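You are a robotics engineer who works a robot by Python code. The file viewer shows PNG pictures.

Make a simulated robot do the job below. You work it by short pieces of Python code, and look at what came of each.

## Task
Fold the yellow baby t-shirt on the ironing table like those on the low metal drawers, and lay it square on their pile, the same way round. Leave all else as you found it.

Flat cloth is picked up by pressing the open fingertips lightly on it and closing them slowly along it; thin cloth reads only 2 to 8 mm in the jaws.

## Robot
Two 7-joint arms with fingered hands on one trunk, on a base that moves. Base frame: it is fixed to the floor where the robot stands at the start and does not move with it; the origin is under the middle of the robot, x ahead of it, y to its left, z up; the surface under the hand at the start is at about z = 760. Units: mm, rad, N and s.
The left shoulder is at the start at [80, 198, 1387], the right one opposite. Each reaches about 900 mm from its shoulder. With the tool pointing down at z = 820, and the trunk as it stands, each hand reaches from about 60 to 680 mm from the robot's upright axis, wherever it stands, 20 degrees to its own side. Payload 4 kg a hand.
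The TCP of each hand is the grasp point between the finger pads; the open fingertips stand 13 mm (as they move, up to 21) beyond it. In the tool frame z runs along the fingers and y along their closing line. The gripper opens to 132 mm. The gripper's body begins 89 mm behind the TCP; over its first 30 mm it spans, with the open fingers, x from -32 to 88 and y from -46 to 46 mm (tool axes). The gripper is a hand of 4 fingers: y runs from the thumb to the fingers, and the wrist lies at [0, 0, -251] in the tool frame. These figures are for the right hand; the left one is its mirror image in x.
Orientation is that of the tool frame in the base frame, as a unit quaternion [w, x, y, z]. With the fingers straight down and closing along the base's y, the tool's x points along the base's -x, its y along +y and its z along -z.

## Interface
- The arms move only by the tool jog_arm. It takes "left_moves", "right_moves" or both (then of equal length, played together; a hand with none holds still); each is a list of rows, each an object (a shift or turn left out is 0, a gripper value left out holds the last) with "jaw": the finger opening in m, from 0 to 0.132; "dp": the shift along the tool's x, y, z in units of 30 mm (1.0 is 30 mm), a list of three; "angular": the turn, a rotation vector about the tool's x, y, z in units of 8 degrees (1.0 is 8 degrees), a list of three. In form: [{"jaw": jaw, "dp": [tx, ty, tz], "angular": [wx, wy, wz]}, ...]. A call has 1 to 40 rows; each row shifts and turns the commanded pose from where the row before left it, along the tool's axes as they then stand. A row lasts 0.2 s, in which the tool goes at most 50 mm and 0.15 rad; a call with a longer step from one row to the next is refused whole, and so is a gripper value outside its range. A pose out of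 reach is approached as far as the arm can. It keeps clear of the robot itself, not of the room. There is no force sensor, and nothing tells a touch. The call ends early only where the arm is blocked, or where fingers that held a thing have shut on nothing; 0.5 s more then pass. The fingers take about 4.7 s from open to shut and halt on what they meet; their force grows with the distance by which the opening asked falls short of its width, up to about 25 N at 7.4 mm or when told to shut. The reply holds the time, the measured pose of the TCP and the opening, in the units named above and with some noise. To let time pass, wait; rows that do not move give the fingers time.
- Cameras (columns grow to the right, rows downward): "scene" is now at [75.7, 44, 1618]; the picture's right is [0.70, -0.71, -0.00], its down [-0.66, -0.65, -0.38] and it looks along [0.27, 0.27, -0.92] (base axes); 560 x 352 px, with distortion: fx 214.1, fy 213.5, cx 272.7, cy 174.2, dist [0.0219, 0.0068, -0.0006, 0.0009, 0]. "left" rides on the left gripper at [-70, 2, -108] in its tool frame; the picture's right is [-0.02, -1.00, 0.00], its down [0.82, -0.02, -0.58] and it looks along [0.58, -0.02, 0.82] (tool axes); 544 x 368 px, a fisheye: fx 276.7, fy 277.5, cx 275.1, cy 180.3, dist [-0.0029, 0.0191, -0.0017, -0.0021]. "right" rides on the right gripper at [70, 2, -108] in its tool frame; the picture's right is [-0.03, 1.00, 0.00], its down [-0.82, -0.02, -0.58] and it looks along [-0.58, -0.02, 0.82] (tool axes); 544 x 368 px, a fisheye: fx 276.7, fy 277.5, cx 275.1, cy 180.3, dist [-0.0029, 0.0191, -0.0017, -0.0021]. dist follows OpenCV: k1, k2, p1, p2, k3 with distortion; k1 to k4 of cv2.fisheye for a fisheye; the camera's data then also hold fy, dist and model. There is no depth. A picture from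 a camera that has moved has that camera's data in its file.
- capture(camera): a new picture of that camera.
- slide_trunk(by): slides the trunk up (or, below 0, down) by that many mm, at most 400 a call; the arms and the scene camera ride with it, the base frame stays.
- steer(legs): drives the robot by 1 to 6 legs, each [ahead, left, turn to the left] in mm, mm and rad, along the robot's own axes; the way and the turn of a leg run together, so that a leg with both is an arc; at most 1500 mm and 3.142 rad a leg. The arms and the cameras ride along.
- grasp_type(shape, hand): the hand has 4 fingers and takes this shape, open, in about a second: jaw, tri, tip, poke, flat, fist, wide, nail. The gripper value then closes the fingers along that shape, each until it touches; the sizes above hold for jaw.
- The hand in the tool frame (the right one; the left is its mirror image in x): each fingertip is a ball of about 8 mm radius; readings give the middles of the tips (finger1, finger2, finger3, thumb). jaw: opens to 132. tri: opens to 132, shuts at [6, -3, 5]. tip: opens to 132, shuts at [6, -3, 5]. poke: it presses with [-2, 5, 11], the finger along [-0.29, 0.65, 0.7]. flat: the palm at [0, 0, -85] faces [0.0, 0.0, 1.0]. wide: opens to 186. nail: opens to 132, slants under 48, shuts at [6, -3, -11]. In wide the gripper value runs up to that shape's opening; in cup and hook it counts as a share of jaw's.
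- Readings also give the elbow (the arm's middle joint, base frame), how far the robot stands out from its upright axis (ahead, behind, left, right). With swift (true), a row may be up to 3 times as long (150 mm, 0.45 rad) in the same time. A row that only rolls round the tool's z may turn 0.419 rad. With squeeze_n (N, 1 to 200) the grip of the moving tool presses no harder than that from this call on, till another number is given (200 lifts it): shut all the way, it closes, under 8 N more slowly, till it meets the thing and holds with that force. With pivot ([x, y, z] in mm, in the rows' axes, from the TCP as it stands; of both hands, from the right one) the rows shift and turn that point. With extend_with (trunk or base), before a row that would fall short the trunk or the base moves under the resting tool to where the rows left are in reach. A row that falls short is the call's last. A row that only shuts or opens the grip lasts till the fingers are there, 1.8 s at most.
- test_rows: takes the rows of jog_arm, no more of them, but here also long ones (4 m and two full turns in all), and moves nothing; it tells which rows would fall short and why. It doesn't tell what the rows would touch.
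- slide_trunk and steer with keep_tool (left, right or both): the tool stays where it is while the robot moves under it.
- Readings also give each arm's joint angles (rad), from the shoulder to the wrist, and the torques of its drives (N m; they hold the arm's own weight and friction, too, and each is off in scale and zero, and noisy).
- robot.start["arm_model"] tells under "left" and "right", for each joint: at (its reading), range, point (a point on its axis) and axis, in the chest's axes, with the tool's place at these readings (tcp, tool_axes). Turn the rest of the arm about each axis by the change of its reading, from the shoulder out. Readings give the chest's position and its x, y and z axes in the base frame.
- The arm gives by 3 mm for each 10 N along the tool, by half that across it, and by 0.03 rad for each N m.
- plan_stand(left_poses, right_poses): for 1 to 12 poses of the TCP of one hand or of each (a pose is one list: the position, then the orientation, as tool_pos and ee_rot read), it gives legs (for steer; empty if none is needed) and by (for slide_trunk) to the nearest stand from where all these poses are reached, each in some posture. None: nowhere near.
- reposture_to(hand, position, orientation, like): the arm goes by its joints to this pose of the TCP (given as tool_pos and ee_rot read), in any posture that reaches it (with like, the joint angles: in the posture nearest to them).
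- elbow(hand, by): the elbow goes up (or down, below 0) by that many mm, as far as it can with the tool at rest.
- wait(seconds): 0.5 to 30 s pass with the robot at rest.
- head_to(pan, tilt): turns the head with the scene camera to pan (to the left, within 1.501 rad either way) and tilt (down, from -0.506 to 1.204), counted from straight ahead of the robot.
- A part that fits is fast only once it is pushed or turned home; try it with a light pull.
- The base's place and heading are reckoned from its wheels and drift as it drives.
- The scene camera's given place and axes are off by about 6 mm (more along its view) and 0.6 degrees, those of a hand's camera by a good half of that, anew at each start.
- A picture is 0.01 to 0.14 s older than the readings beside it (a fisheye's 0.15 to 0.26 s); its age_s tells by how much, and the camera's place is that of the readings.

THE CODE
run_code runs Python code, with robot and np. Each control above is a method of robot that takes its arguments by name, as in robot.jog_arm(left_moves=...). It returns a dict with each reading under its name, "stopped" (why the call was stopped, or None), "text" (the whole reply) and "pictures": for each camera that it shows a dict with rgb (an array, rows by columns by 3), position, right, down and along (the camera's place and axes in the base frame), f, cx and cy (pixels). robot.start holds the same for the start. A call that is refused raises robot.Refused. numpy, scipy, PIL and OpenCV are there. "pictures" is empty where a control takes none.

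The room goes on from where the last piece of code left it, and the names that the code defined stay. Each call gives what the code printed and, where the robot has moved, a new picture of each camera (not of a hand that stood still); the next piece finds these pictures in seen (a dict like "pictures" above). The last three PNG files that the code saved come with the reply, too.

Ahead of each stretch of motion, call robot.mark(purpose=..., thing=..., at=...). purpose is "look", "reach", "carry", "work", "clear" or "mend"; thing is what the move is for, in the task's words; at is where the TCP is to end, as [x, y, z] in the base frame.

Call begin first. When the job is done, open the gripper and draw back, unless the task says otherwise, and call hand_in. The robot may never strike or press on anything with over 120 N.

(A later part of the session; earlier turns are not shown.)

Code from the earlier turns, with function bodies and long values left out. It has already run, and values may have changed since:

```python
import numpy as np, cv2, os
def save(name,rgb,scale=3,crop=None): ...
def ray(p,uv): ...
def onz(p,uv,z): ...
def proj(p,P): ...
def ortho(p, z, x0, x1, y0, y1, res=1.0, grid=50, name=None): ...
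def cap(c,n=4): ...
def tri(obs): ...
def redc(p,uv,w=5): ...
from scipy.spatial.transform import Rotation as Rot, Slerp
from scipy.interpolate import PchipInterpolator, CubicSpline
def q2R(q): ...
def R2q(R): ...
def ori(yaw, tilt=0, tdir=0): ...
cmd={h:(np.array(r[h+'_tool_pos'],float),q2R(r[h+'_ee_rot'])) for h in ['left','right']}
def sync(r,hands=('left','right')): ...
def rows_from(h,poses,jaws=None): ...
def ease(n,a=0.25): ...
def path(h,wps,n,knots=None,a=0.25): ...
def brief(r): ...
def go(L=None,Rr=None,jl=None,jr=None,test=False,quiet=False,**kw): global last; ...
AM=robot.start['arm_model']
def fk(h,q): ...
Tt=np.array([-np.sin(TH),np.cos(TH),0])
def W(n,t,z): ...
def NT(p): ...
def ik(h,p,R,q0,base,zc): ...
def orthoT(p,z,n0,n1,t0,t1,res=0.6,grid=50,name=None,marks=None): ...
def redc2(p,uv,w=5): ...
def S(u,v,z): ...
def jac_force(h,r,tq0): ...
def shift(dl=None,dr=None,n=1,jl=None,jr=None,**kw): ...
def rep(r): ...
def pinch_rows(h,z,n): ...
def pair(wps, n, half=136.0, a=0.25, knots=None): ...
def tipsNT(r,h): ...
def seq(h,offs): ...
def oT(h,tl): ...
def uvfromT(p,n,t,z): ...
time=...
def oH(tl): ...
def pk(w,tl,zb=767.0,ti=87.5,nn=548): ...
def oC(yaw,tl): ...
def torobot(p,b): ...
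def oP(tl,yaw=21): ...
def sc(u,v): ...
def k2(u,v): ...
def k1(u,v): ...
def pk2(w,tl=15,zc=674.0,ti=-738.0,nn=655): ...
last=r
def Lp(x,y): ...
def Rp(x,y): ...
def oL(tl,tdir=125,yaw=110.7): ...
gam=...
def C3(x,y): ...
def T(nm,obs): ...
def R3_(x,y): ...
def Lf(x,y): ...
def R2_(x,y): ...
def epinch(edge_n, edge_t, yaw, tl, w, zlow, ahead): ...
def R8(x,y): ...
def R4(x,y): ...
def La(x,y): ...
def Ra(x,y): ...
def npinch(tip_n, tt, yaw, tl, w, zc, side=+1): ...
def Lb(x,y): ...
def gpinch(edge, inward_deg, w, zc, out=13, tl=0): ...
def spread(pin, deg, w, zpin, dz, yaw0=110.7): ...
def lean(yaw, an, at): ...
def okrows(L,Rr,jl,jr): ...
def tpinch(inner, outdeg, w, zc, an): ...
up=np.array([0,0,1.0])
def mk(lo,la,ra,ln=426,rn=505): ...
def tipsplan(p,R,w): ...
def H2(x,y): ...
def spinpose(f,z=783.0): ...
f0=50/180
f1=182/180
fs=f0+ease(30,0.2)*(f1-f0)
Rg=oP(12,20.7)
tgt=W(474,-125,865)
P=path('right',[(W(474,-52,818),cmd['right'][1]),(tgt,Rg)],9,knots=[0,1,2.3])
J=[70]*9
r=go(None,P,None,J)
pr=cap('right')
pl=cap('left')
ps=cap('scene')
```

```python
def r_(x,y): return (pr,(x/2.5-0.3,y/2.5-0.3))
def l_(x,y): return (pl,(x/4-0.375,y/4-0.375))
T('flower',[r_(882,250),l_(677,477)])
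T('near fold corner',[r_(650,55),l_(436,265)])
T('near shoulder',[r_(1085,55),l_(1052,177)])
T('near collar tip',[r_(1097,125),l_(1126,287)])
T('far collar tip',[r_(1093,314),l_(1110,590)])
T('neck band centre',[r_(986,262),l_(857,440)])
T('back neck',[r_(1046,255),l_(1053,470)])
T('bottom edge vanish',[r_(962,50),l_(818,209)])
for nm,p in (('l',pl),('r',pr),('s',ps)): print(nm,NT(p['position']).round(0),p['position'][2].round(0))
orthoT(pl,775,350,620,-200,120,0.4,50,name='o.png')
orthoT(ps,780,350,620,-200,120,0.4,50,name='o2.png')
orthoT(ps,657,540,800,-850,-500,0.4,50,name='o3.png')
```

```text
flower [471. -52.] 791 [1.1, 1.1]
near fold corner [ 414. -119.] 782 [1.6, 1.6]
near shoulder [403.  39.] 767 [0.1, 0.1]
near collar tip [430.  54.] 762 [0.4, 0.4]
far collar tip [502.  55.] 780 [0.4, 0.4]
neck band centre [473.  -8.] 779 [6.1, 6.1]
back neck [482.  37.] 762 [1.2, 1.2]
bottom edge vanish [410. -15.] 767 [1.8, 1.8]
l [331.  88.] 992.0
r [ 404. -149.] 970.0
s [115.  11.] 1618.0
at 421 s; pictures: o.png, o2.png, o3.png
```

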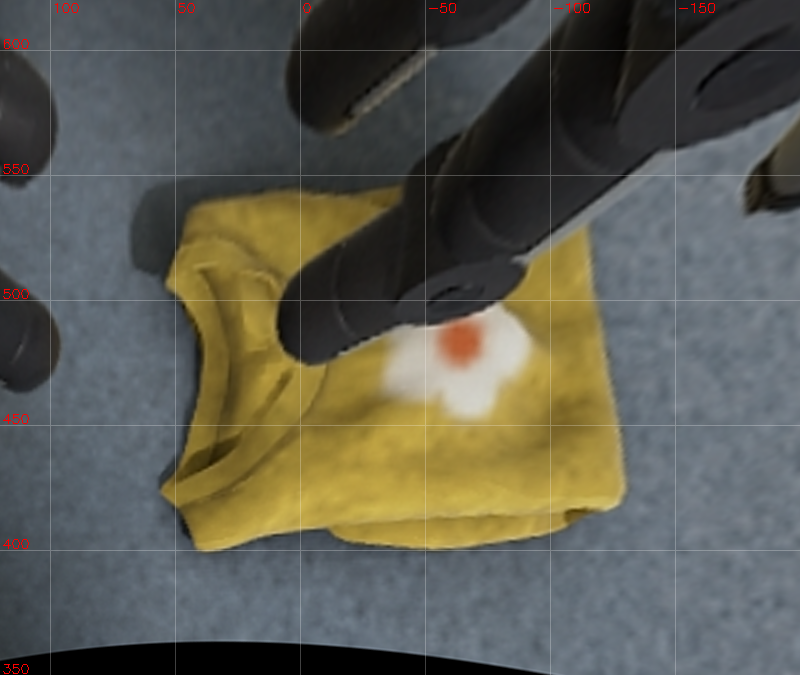

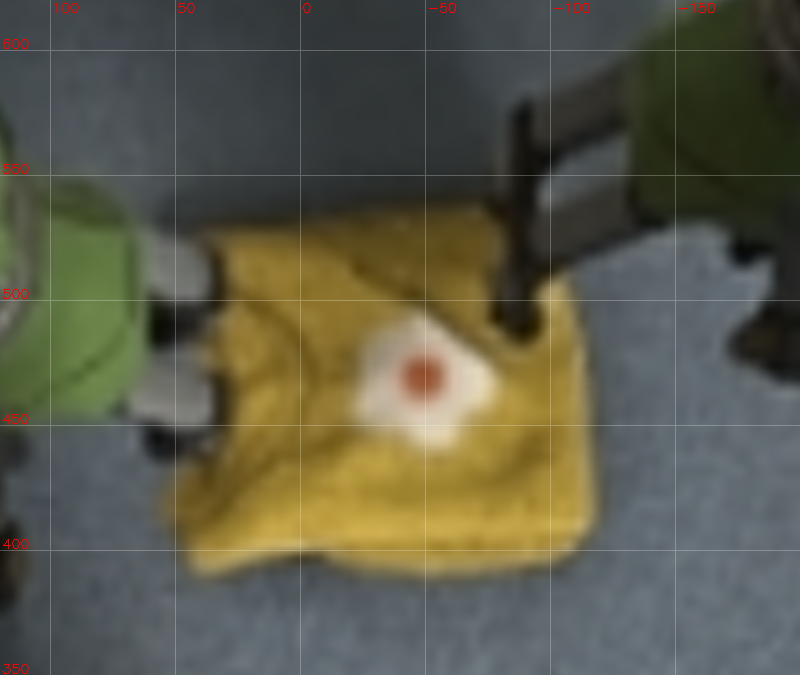

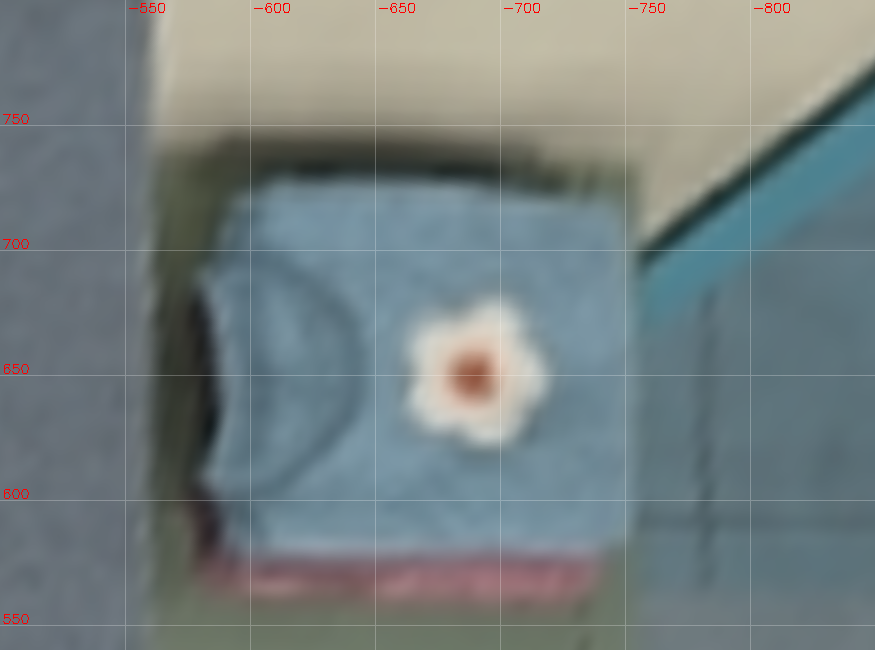

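```python
sync(last,['left'])
def hp(h,inner,zin,w,tl,sk=0.0,an=0.0):
    # inner pair's middle at (n,t,zin); wrist leans tl deg outward; sk: skew of the packet's axis; an: lean to the wall
    s=+1 if h=='left' else -1
    R=Rot.from_euler('z',sk,degrees=True)*lean(200.7 if s>0 else 20.7,an,s*tl)
    y=R.apply([0,1,0]); z=R.apply([0,0,1])
    if s*(y@Tt)<0: y=-y
    return W(inner[0],inner[1],zin)+y*(w/2+8)-z*5,R
def hg(h,inner,zin,w,zout,tmax,sk):
    tl=min(tmax,np.degrees(np.arcsin(min(0.9,(zin-zout)/(w+16)))))
    zi=zout+(w+16)*np.sin(np.radians(tl))
    return hp(h,inner,zi,w,tl,sk),tl,zi
IL=(472,-24); IR=(476,-82); SK=4
(gl,tl_l,_)=hg('left',IL,779.5,58,768,19,SK); (gr,tl_r,_)=hg('right',IR,779,35,768,16,SK)
print(tl_l,np.round(tipsplan(*gl,58),0)); print(tl_r,np.round(tipsplan(*gr,35),0))
PL=path('left',[(gl[0]+up*40,gl[1]),gl],12,knots=[0,1.5,2.5])
PR=path('right',[(gr[0]+up*38,gr[1]),gr],12,knots=[0,1.5,2.5])
JL=[44,49,54,58]+[58]*8; JR=[65,60,55,50,45,40,35]+[35]*5
go(PL,PR,JL,JR,test=True)
WL=[54,50,46,42,38,34,30,26,22,18,14,9,0,0,0]; WR=[35,35,35,35,35,35,31,27,23,19,15,9,0,0,0]
CL=[hg('left',IL,779.5,max(w,10),768,19,SK)[0] for w in WL]; CR=[hg('right',IR,779,max(w,10),768,16,SK)[0] for w in WR]
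print(NT(CL[-1][0]),CL[-1][0][2],NT(CR[-1][0]),CR[-1][0][2])
go(PL+CL,PR+CR,JL+WL,JR+WR,test=True)
print([ (h,np.round(AM[h]['range'],2).tolist()) for h in ['left','right']])
```

```text
8.94030918643993 [[449.  48.]
 [454. -25.]
 [485.  50.]
 [490. -23.]]
12.455792625905332 [[ 497. -130.]
 [ 494.  -81.]
 [ 462. -133.]
 [ 458.  -83.]]
left_moves 12 max step 23.1 max turn 0.034
right_moves 12 max step 10.1 max turn 0.013
every row is in reach
left fingertips at the last pose, as now bent (base frame): [[430.0, 145.0, 777.0], [463.0, 160.0, 778.0], [439.0, 211.0, 769.0], [407.0, 195.0, 769.0]]
right fingertips at the last pose, as now bent (base frame): [[451.0, 98.0, 783.0], [483.0, 114.0, 783.0], [519.0, 37.0, 765.0], [486.0, 22.0, 765.0]]
[471.02901903 -10.11432515] 776.9599788859396 [476.96784239 -95.84079103] 776.3895941053125
left_moves 27 max step 23.1 max turn 0.034
right_moves 27 max step 10.1 max turn 0.022
every row is in reach
left fingertips at the last pose, as now bent (base frame): [[440.0, 124.0, 781.0], [472.0, 139.0, 781.0], [450.0, 187.0, 763.0], [417.0, 172.0, 763.0]]
right fingertips at the last pose, as now bent (base frame): [[446.0, 109.0, 784.0], [478.0, 124.0, 784.0], [513.0, 49.0, 760.0], [481.0, 34.0, 760.0]]
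[('left', [[-1.87, 1.87], [-1.15, 2.16], [-0.45, 1.66], [0.03, 2.57], [-2.86, 2.86], [-2.86, 2.86], [-3.0, 3.0]]), ('right', [[-1.87, 1.87], [-1.15, 2.16], [-0.45, 1.66], [0.03, 2.57], [-2.86, 2.86], [-2.86, 2.86], [-3.0, 3.0]])]
at 421 s; pictures: scene
```

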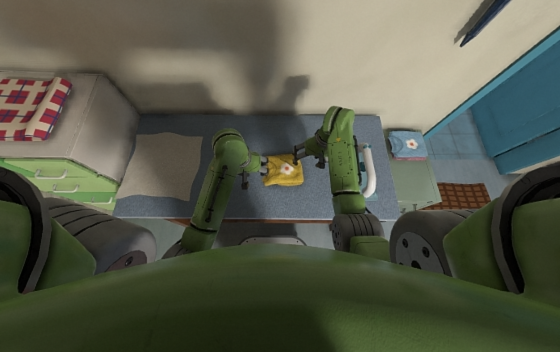

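```python
def at_pile(dn,dz,dt=0,an=0,brush=0):
    l=hp('left',(23+dn,11+dt+29+brush),1388+dz,10,19,0,an); r_=hp('right',(23+dn,11+dt-29-brush),1388+dz,10,16,0,an)
    return l,r_
for dn,dz,dt,an in [(636,-476,0,0),(636,-420,0,0),(636,-420,0,-10),(600,-476,0,0),(636,-420,-60,0),(636,-380,-60,-8),(636,-350,0,0)]:
    l,r2=at_pile(dn,dz,dt,an); l3,r3=at_pile(dn,dz,dt,an,55)
    mid=(CL[-1][0]+up*170,CL[-1][1]); midr=(CR[-1][0]+up*170,CR[-1][1])
    print(dn,dz,dt,an,okrows([gl,CL[-1],mid,l,l3],[gr,CR[-1],midr,r2,r3],None,None))
```

```text
636 -476 0 0 OK
636 -420 0 0 OK
636 -420 0 -10 OK
600 -476 0 0 OK
636 -420 -60 0 OK
636 -380 -60 -8 OK
636 -350 0 0 OK
at 421 s; pictures: scene
```

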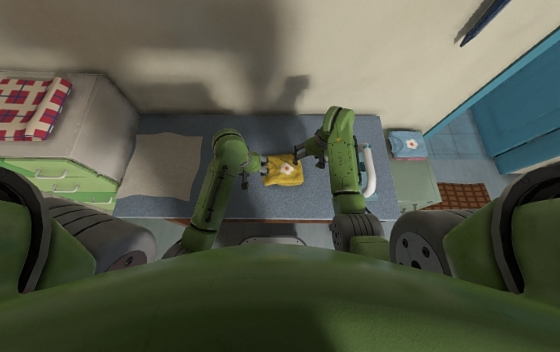

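```python
robot.mark(purpose='reach',thing='both ends of the folded yellow t-shirt',at=[float(x) for x in gr[0]])
r=go(PL,PR,JL,JR)
print(tipsNT(r,'left').round(1)); print(tipsNT(r,'right').round(1))
time.sleep(0.5)
pr=cap('right'); pl=cap('left')
save('r.png',pr['rgb'],2.5); save('l.png',gam(pl['rgb'],0.8),2.5)
```

```text
t 424.2 stopped None base [17.7, 18.6, 0.357] chest [20.7, 19.5, 1387.9]
left [434.8, 178.2, 780.0] err [ 0.4 -0.1  1.3] rot err [ 0.     0.001 -0.001] w 57.7 q [-0.405, 0.007, 0.319, 1.22, 0.691, -1.777, -0.548] tq [-0.88, 7.6, 7.77, 5.95, 0.23, -0.01, -0.18]
right [485.0, 66.8, 779.6] err [-0.1 -1.1  1.2] rot err [-0.004 -0.001  0.001] w 36.3 q [-0.07, -0.169, 0.604, 1.058, 2.791, 1.806, 0.984] tq [-0.63, 6.83, 11.9, 3.38, 0.0, 0.26, 0.03]
[[454.9 -25.5 779.5]
 [490.8 -22.7 781.1]
 [485.5  49.3 769.7]
 [449.5  47.  769.8]]
[[ 457.1  -84.2  780.1]
 [ 494.   -82.5  779.3]
 [ 496.9 -130.9  769.3]
 [ 460.9 -134.5  768.9]]
at 424 s; pictures: scene, right, left, r.png, l.png
```

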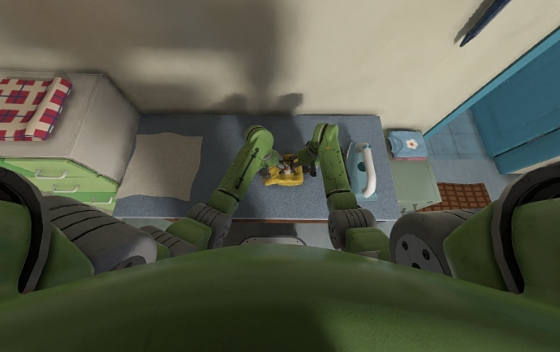

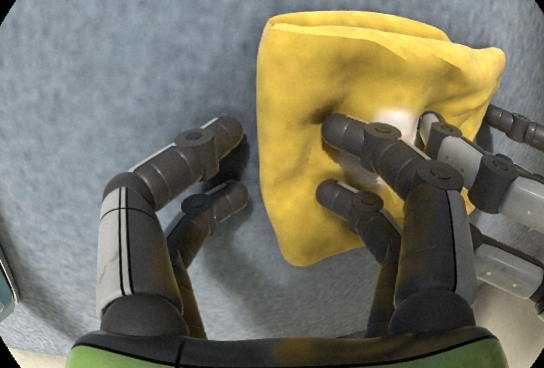

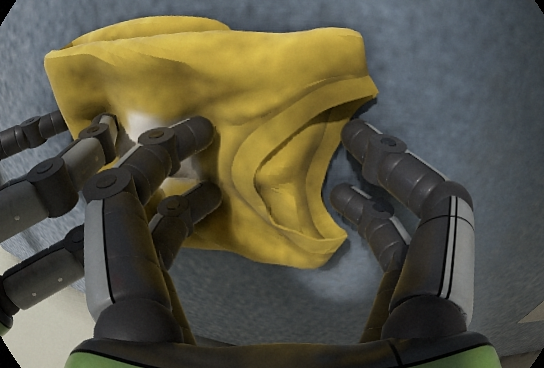

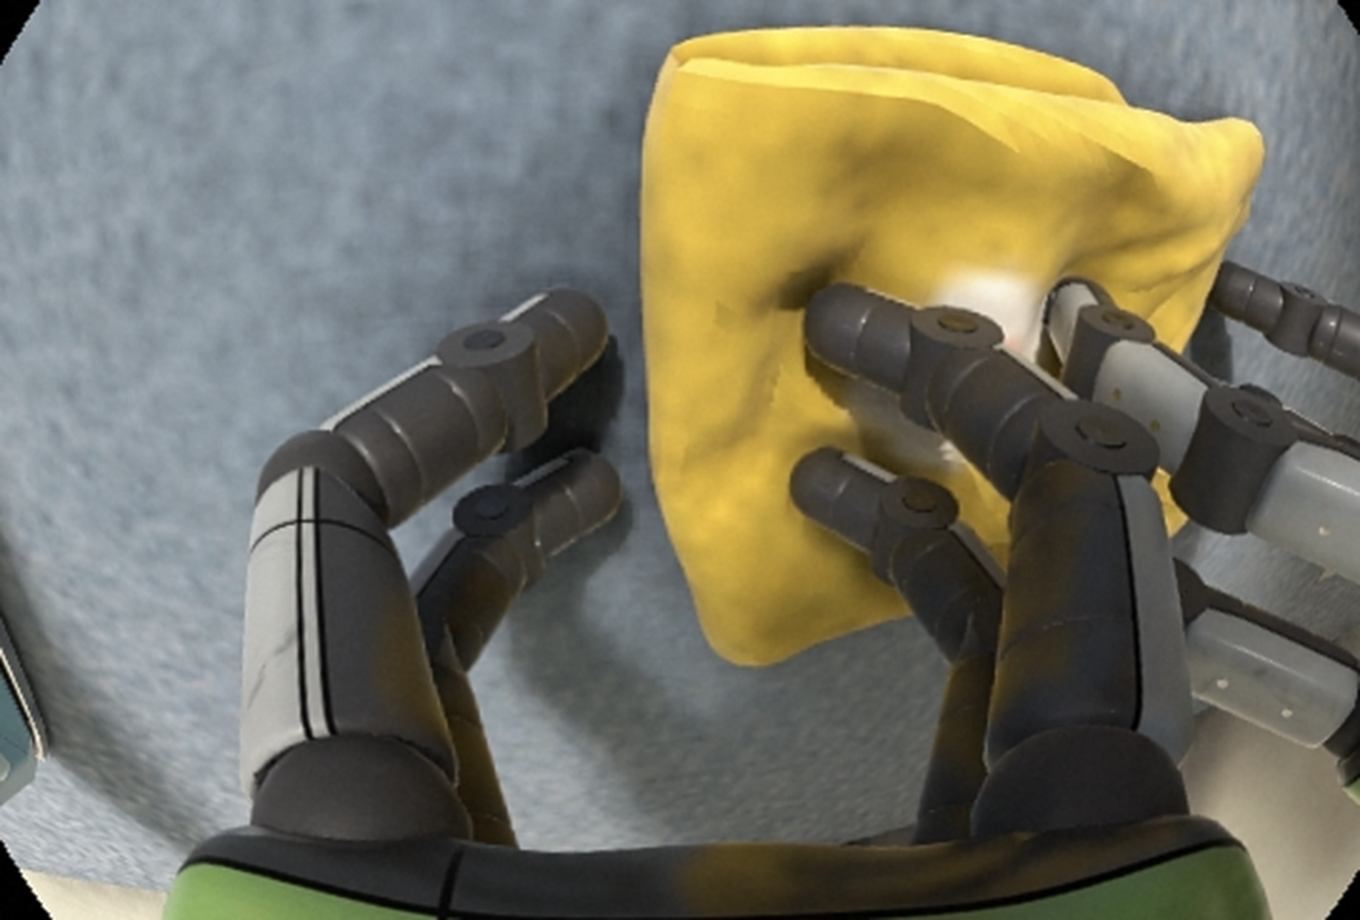

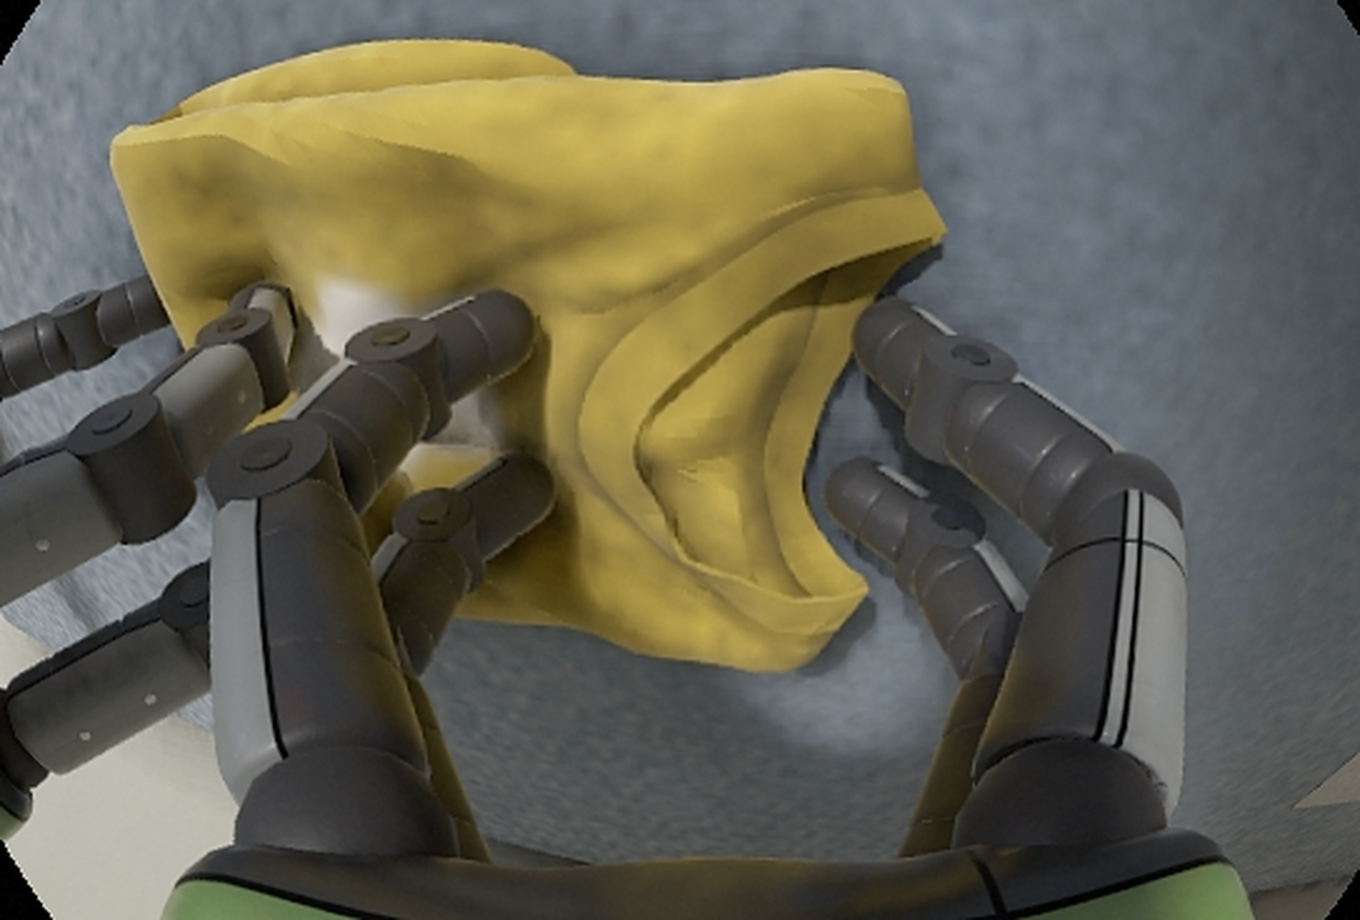

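```python
def r_(x,y): return (pr,(x/2.5-0.3,y/2.5-0.3))
def l_(x,y): return (pl,(x/2.5-0.3,y/2.5-0.3))
kr=T('right knuckle',[r_(1100,435),l_(110,418)])
kl=T('left knuckle',[r_(1245,405),l_(265,455)])
dr=T('right distal',[r_(957,326),l_(233,324)])
dl=T('left distal',[r_(1113,322),l_(392,338)])
for h,P in (('right',kr),('right',dr),('left',kl),('left',dl)):
    print(h,q2R(last[h+'_ee_rot']).inv().apply(P-np.array(last[h+'_tool_pos'])).round(1))
```

```text
right knuckle [450. -71.] 832 [0.1, 0.1]
left knuckle [448. -36.] 832 [1.0, 1.0]
right distal [451. -73.] 799 [0.3, 0.3]
left distal [449. -36.] 799 [0.2, 0.2]
right [ 24.9  50.3 -43.1]
right [ 24.1  41.3 -10.5]
left [-25.   55.1 -44.4]
left [-23.7  49.8 -11.1]
at 424 s; pictures: none, as the robot has not moved
```

```python
CL=[hg('left',IL,778.5,max(w,10),767,19,SK)[0] for w in WL]; CR=[hg('right',IR,778,max(w,10),766.8,16,SK)[0] for w in WR]
print(okrows(CL,CR,WL,WR))
r=go(CL,CR,WL,WR)
print(tipsNT(r,'left').round(1)); print(tipsNT(r,'right').round(1))
time.sleep(0.5)
pr=cap('right'); pl=cap('left')
save('r.png',pr['rgb'],2.5); save('l.png',gam(pl['rgb'],0.8),2.5)
```

```text
OK
t 427.7 stopped None base [17.7, 18.6, 0.357] chest [20.5, 19.5, 1387.8]
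left [443.3, 157.7, 778.1] err [-0.9  0.7  2.1] rot err [-0.003  0.004 -0.001] w 16.6 q [-0.358, -0.005, 0.295, 1.225, 0.806, -1.656, -0.677] tq [-1.42, 6.88, 7.22, 5.53, 0.63, 0.22, -0.21]
right [480.6, 76.9, 777.5] err [ 0.5 -2.   2.3] rot err [-0.005 -0.003  0.004] w 14.4 q [-0.061, -0.155, 0.586, 1.047, 2.855, 1.791, 0.97] tq [-1.6, 6.01, 10.46, 2.96, 0.42, 0.36, 0.09]
[[452.9 -19.9 779.3]
 [489.5 -18.9 778.3]
 [487.9  -1.5 774. ]
 [451.3  -1.2 772.3]]
[[ 458.1  -90.8  778.4]
 [ 494.5  -88.8  777.6]
 [ 495.5 -104.   774.5]
 [ 458.6 -108.3  772.2]]
at 429 s; pictures: scene, right, left, r.png, l.png
```

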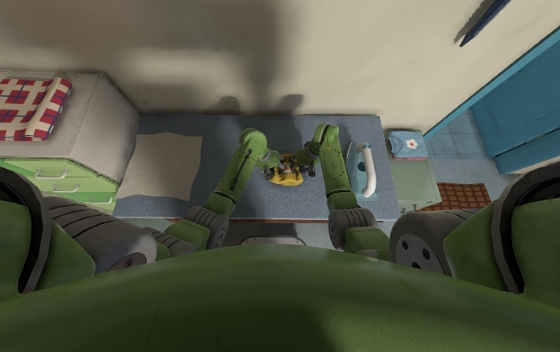

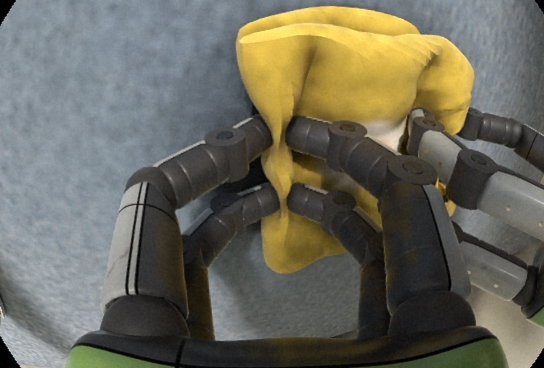

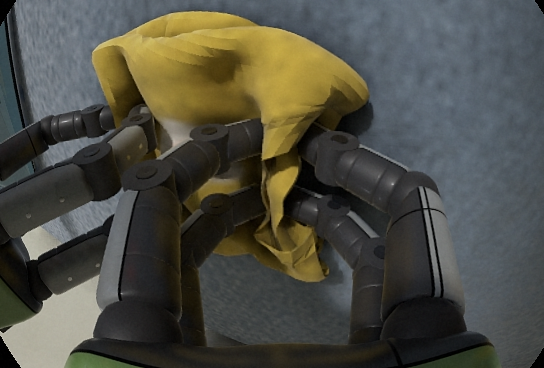

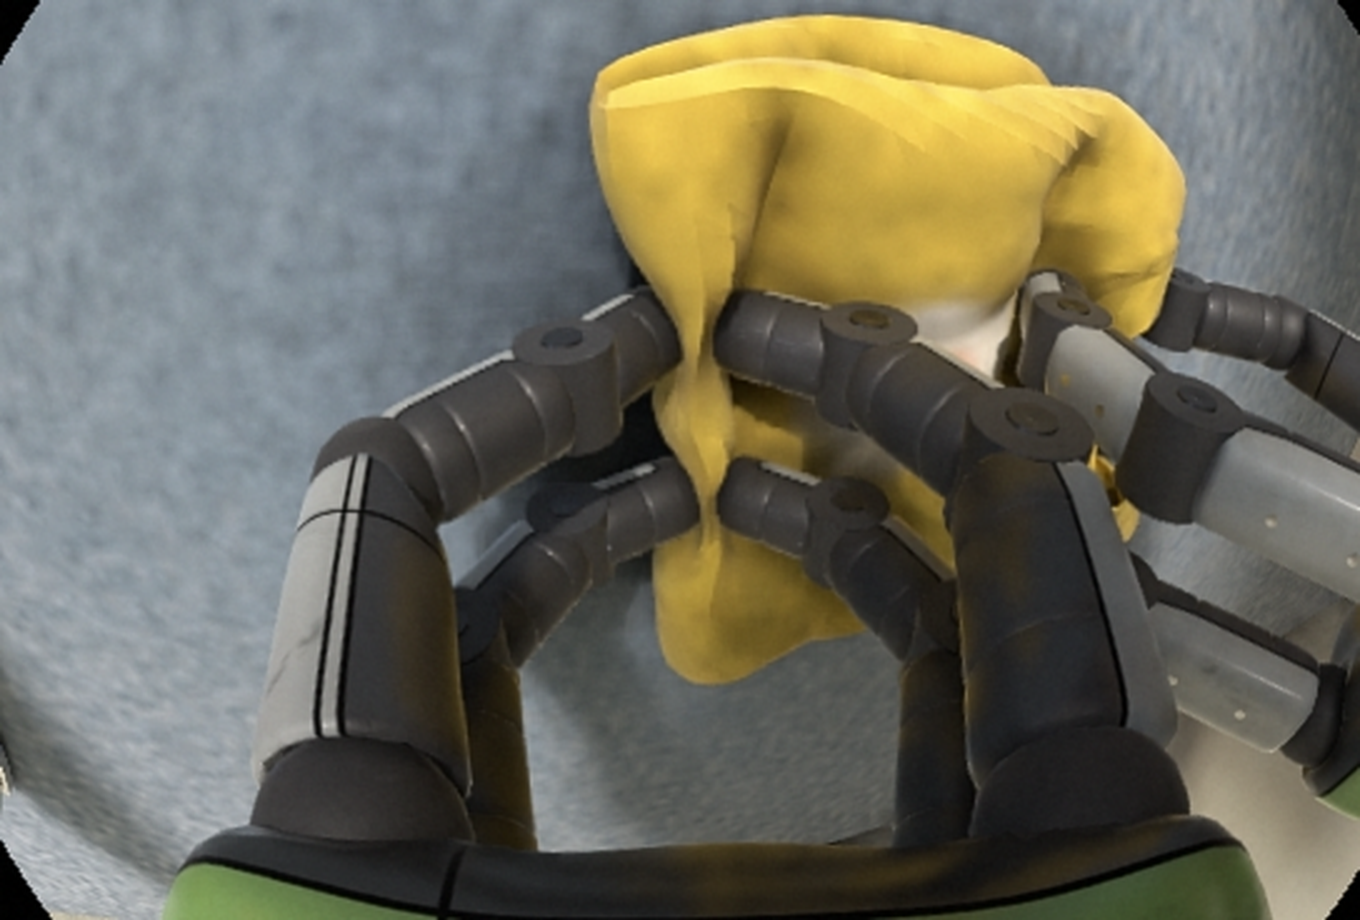

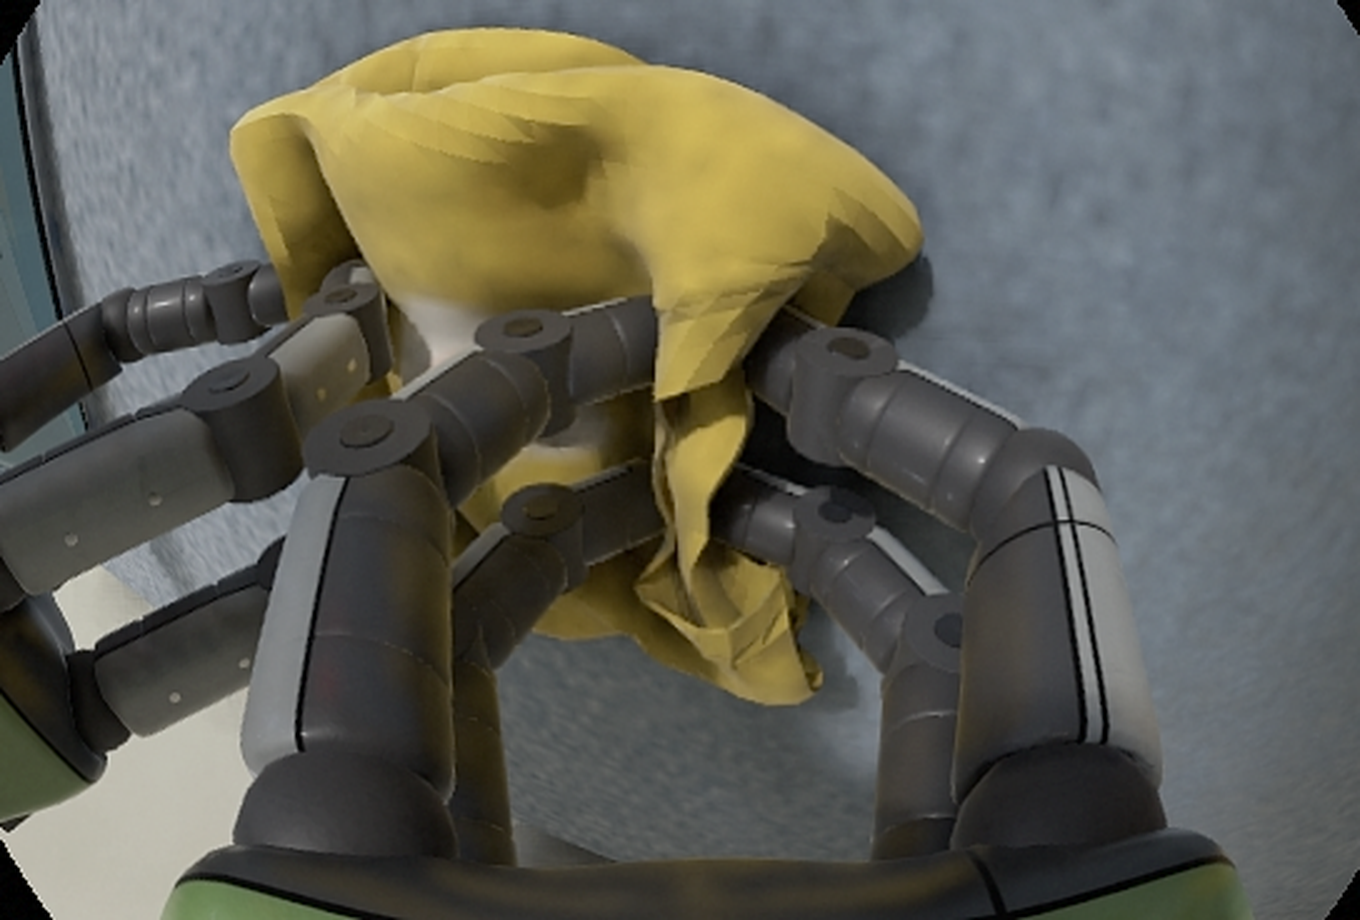

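```python
robot.mark(purpose='carry',thing='folded yellow baby t-shirt',at=[float(x) for x in W(661,-748,676)])
ax=W(-np.sin(np.radians(SK)),np.cos(np.radians(SK)),0)
PL=path('left',[(cmd['left'][0]+up*50-ax*2.5,None)],9); PR=path('right',[(cmd['right'][0]+up*50+ax*2.5,None)],9)
print(okrows(PL,PR,None,None))
r=go(PL,PR,None,None)
print(tipsNT(r,'left').round(1)); print(tipsNT(r,'right').round(1))
time.sleep(0.6)
pr=cap('right'); pl=cap('left'); ps=cap('scene')
save('r.png',pr['rgb'],2.5); save('l.png',gam(pl['rgb'],0.8),2.5); save('s.png',ps['rgb'],8,crop=(230,120,350,210))
```

```text
OK
t 431.8 stopped None base [17.7, 18.6, 0.357] chest [21.6, 19.8, 1384.6]
left [445.1, 155.2, 826.1] err [-0.1  0.4  0.1] rot err [-0.003  0.004 -0.001] w 16.6 q [-0.365, -0.066, 0.401, 1.335, 0.888, -1.854, -0.536] tq [-0.94, 8.26, 9.56, 7.51, 0.58, 0.24, -0.17]
right [478.7, 80.4, 825.5] err [-0.3 -0.8  0.3] rot err [-0.008 -0.002  0.003] w 12.9 q [-0.072, -0.236, 0.712, 1.147, 2.761, 1.984, 0.925] tq [-0.61, 7.17, 13.0, 4.0, 0.29, 0.28, 0.07]
[[453.7 -22.8 827.3]
 [490.3 -21.9 826.3]
 [488.7  -4.5 822. ]
 [452.1  -4.2 820.3]]
[[ 457.6  -86.9  826.4]
 [ 494.   -84.9  825.6]
 [ 495.   -99.9  821.2]
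 [ 458.  -104.4  820.2]]
at 434 s; pictures: scene, right, left, r.png, l.png, s.png
```

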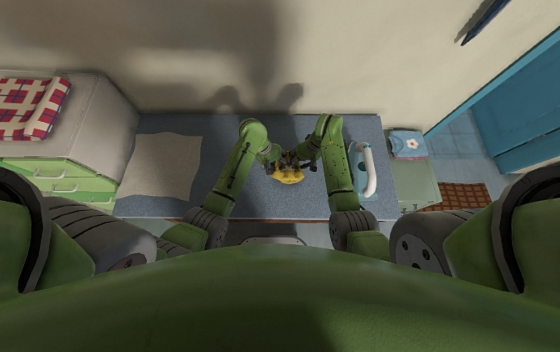

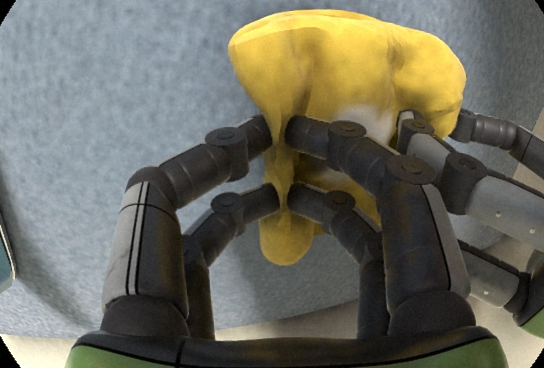

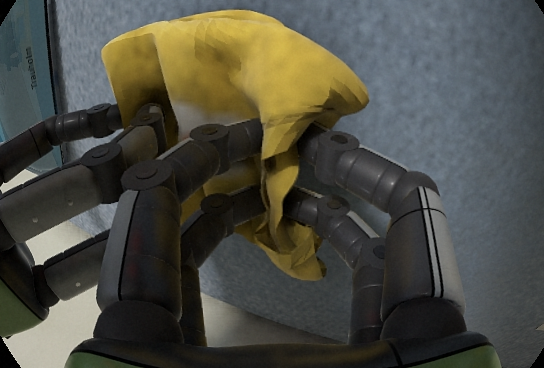

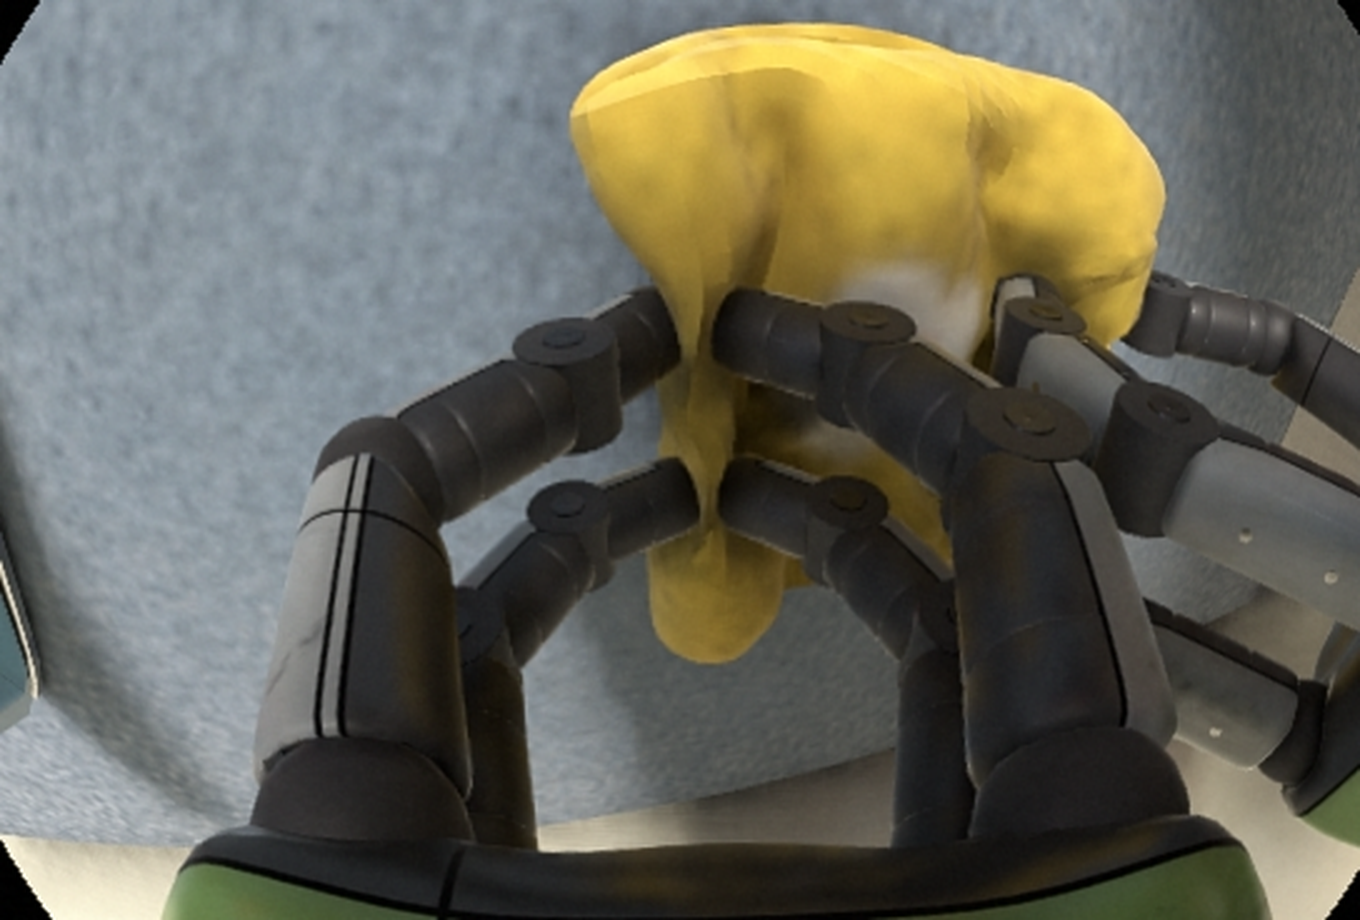

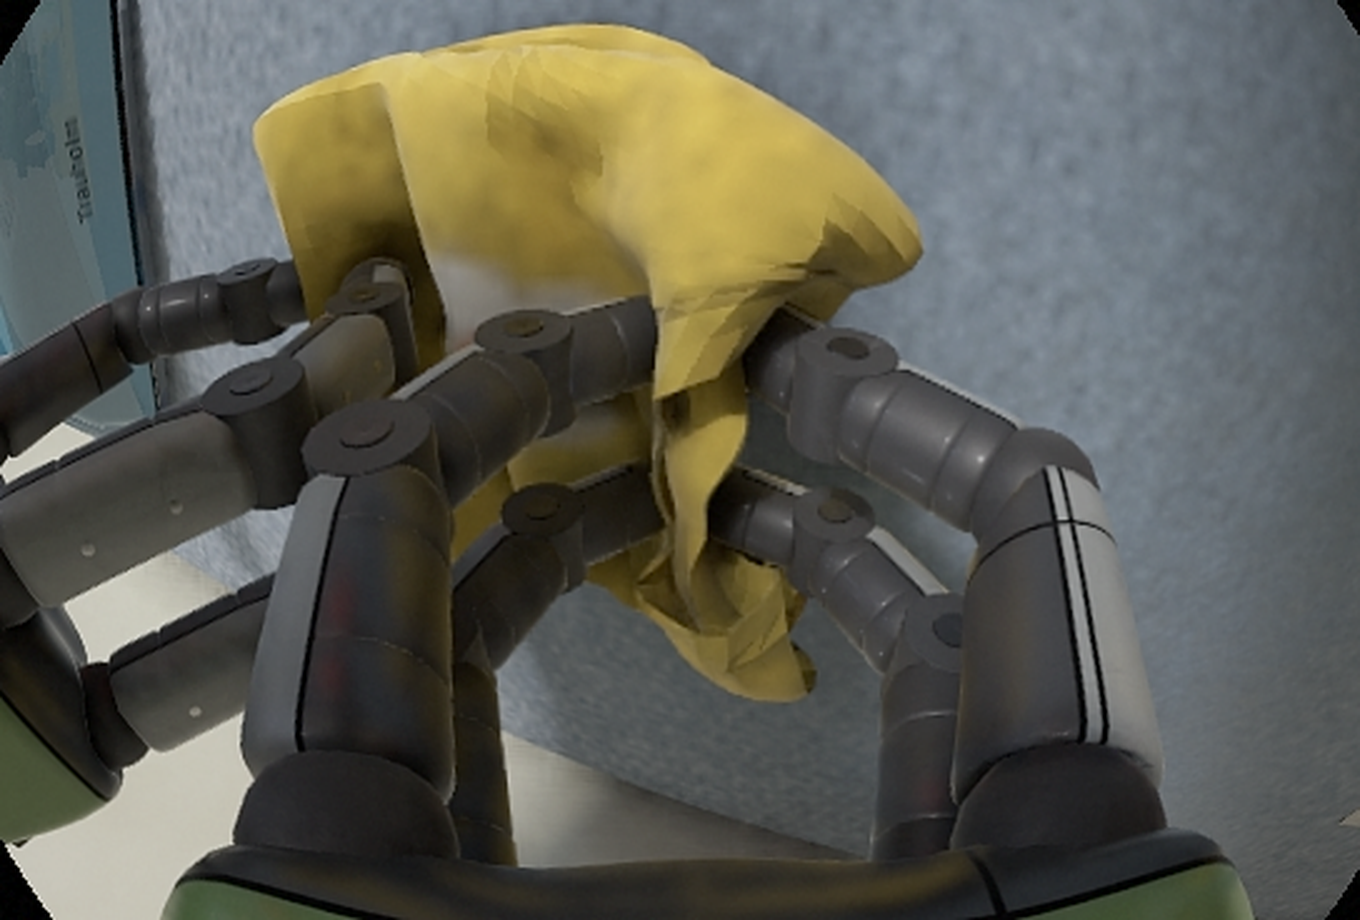

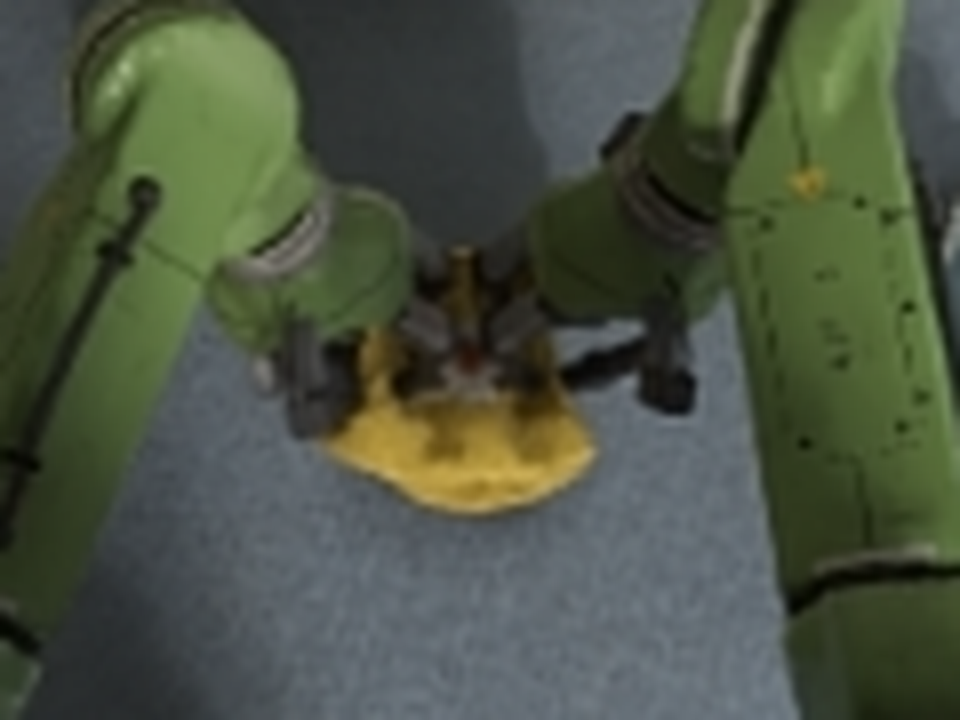

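```python
def r_(x,y): return (pr,(x/2.5-0.3,y/2.5-0.3))
def l_(x,y): return (pl,(x/2.5-0.3,y/2.5-0.3))
T('near fold corner',[r_(576,112),l_(256,128)])
T('near edge mid',[r_(800,24),l_(545,27)])
def centre(): return (cmd['left'][0]+cmd['right'][0])/2
def rigid(wps,n,knots=None,a=0.25):
    # wps: (centre position, yaw change deg from now, extra half-gap mm)
    c0=centre(); P=[c0]+[w[0] for w in wps]; Y=[0]+[w[1] for w in wps]; G=[0]+[w[2] for w in wps]
    if knots is None: knots=np.r_[0,np.cumsum([max(np.linalg.norm(P[i+1]-P[i]),1e-3) for i in range(len(wps))])]
    k=np.asarray(knots,float)/knots[-1]
    f=PchipInterpolator(k,np.c_[np.array(P),Y,G]); out={'left':[],'right':[]}
    for s in ease(n,a):
        v=f(s); Rz=Rot.from_euler('z',v[3],degrees=True)
        for h in out:
            d=cmd[h][0]-c0; d=d*(1+v[4]/np.linalg.norm(d))
            out[h].append((v[:3]+Rz.apply(d),Rz*cmd[h][1]))
    return out['left'],out['right']
print(NT(centre()),centre()[2])
PL,PR=rigid([(W(500,-52,905),-2,0),(W(585,-50,978),-4,0)],16)
go(PL,PR,None,None,test=True)
r=go(PL,PR,None,None)
print(r['left_elbow'],r['right_elbow'],r['stands out'])
time.sleep(0.5)
pr=cap('right'); pl=cap('left'); ps=cap('scene')
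save('r.png',pr['rgb'],2); save('l.png',gam(pl['rgb'],0.8),2); save('s.png',ps['rgb'],2.5)
```

```text
near fold corner [ 421. -116.] 829 [0.9, 0.9]
near edge mid [404. -66.] 789 [0.1, 0.1]
[473.99843071 -52.97755809] 825.5747864956261
left_moves 16 max step 16.6 max turn 0.007
right_moves 16 max step 16.3 max turn 0.007
every row is in reach
left fingertips at the last pose, as now bent (base frame): [[537.0, 184.0, 979.0], [571.0, 196.0, 979.0], [565.0, 212.0, 974.0], [530.0, 201.0, 973.0]]
right fingertips at the last pose, as now bent (base frame): [[559.0, 123.0, 978.0], [592.0, 136.0, 978.0], [598.0, 122.0, 974.0], [564.0, 107.0, 972.0]]
t 441.8 stopped None base [17.7, 18.6, 0.357] chest [22.7, 20.1, 1382.1]
left [551.4, 198.1, 977.8] err [ 0.8  0.2 -0.6] rot err [-0.002  0.002  0.003] w 16.6 q [-0.274, 0.284, 0.583, 1.073, 1.18, -2.313, -0.337] tq [-0.71, 13.96, 11.85, 6.94, 0.48, 0.33, -0.27]
right [579.0, 121.5, 977.5] err [-0.2 -0.6 -0.1] rot err [-0.003 -0.005  0.002] w 12.9 q [-0.063, 0.098, 0.904, 0.902, 2.527, 2.388, 0.817] tq [-1.19, 13.81, 14.71, 3.97, 0.31, 0.36, 0.09]
[223.0, 249.0, 1140.0] [325.0, -65.0, 1155.0] [620.0, 280.0, 280.0, 280.0]
at 442 s; pictures: scene, right, left, r.png, l.png, s.png
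```

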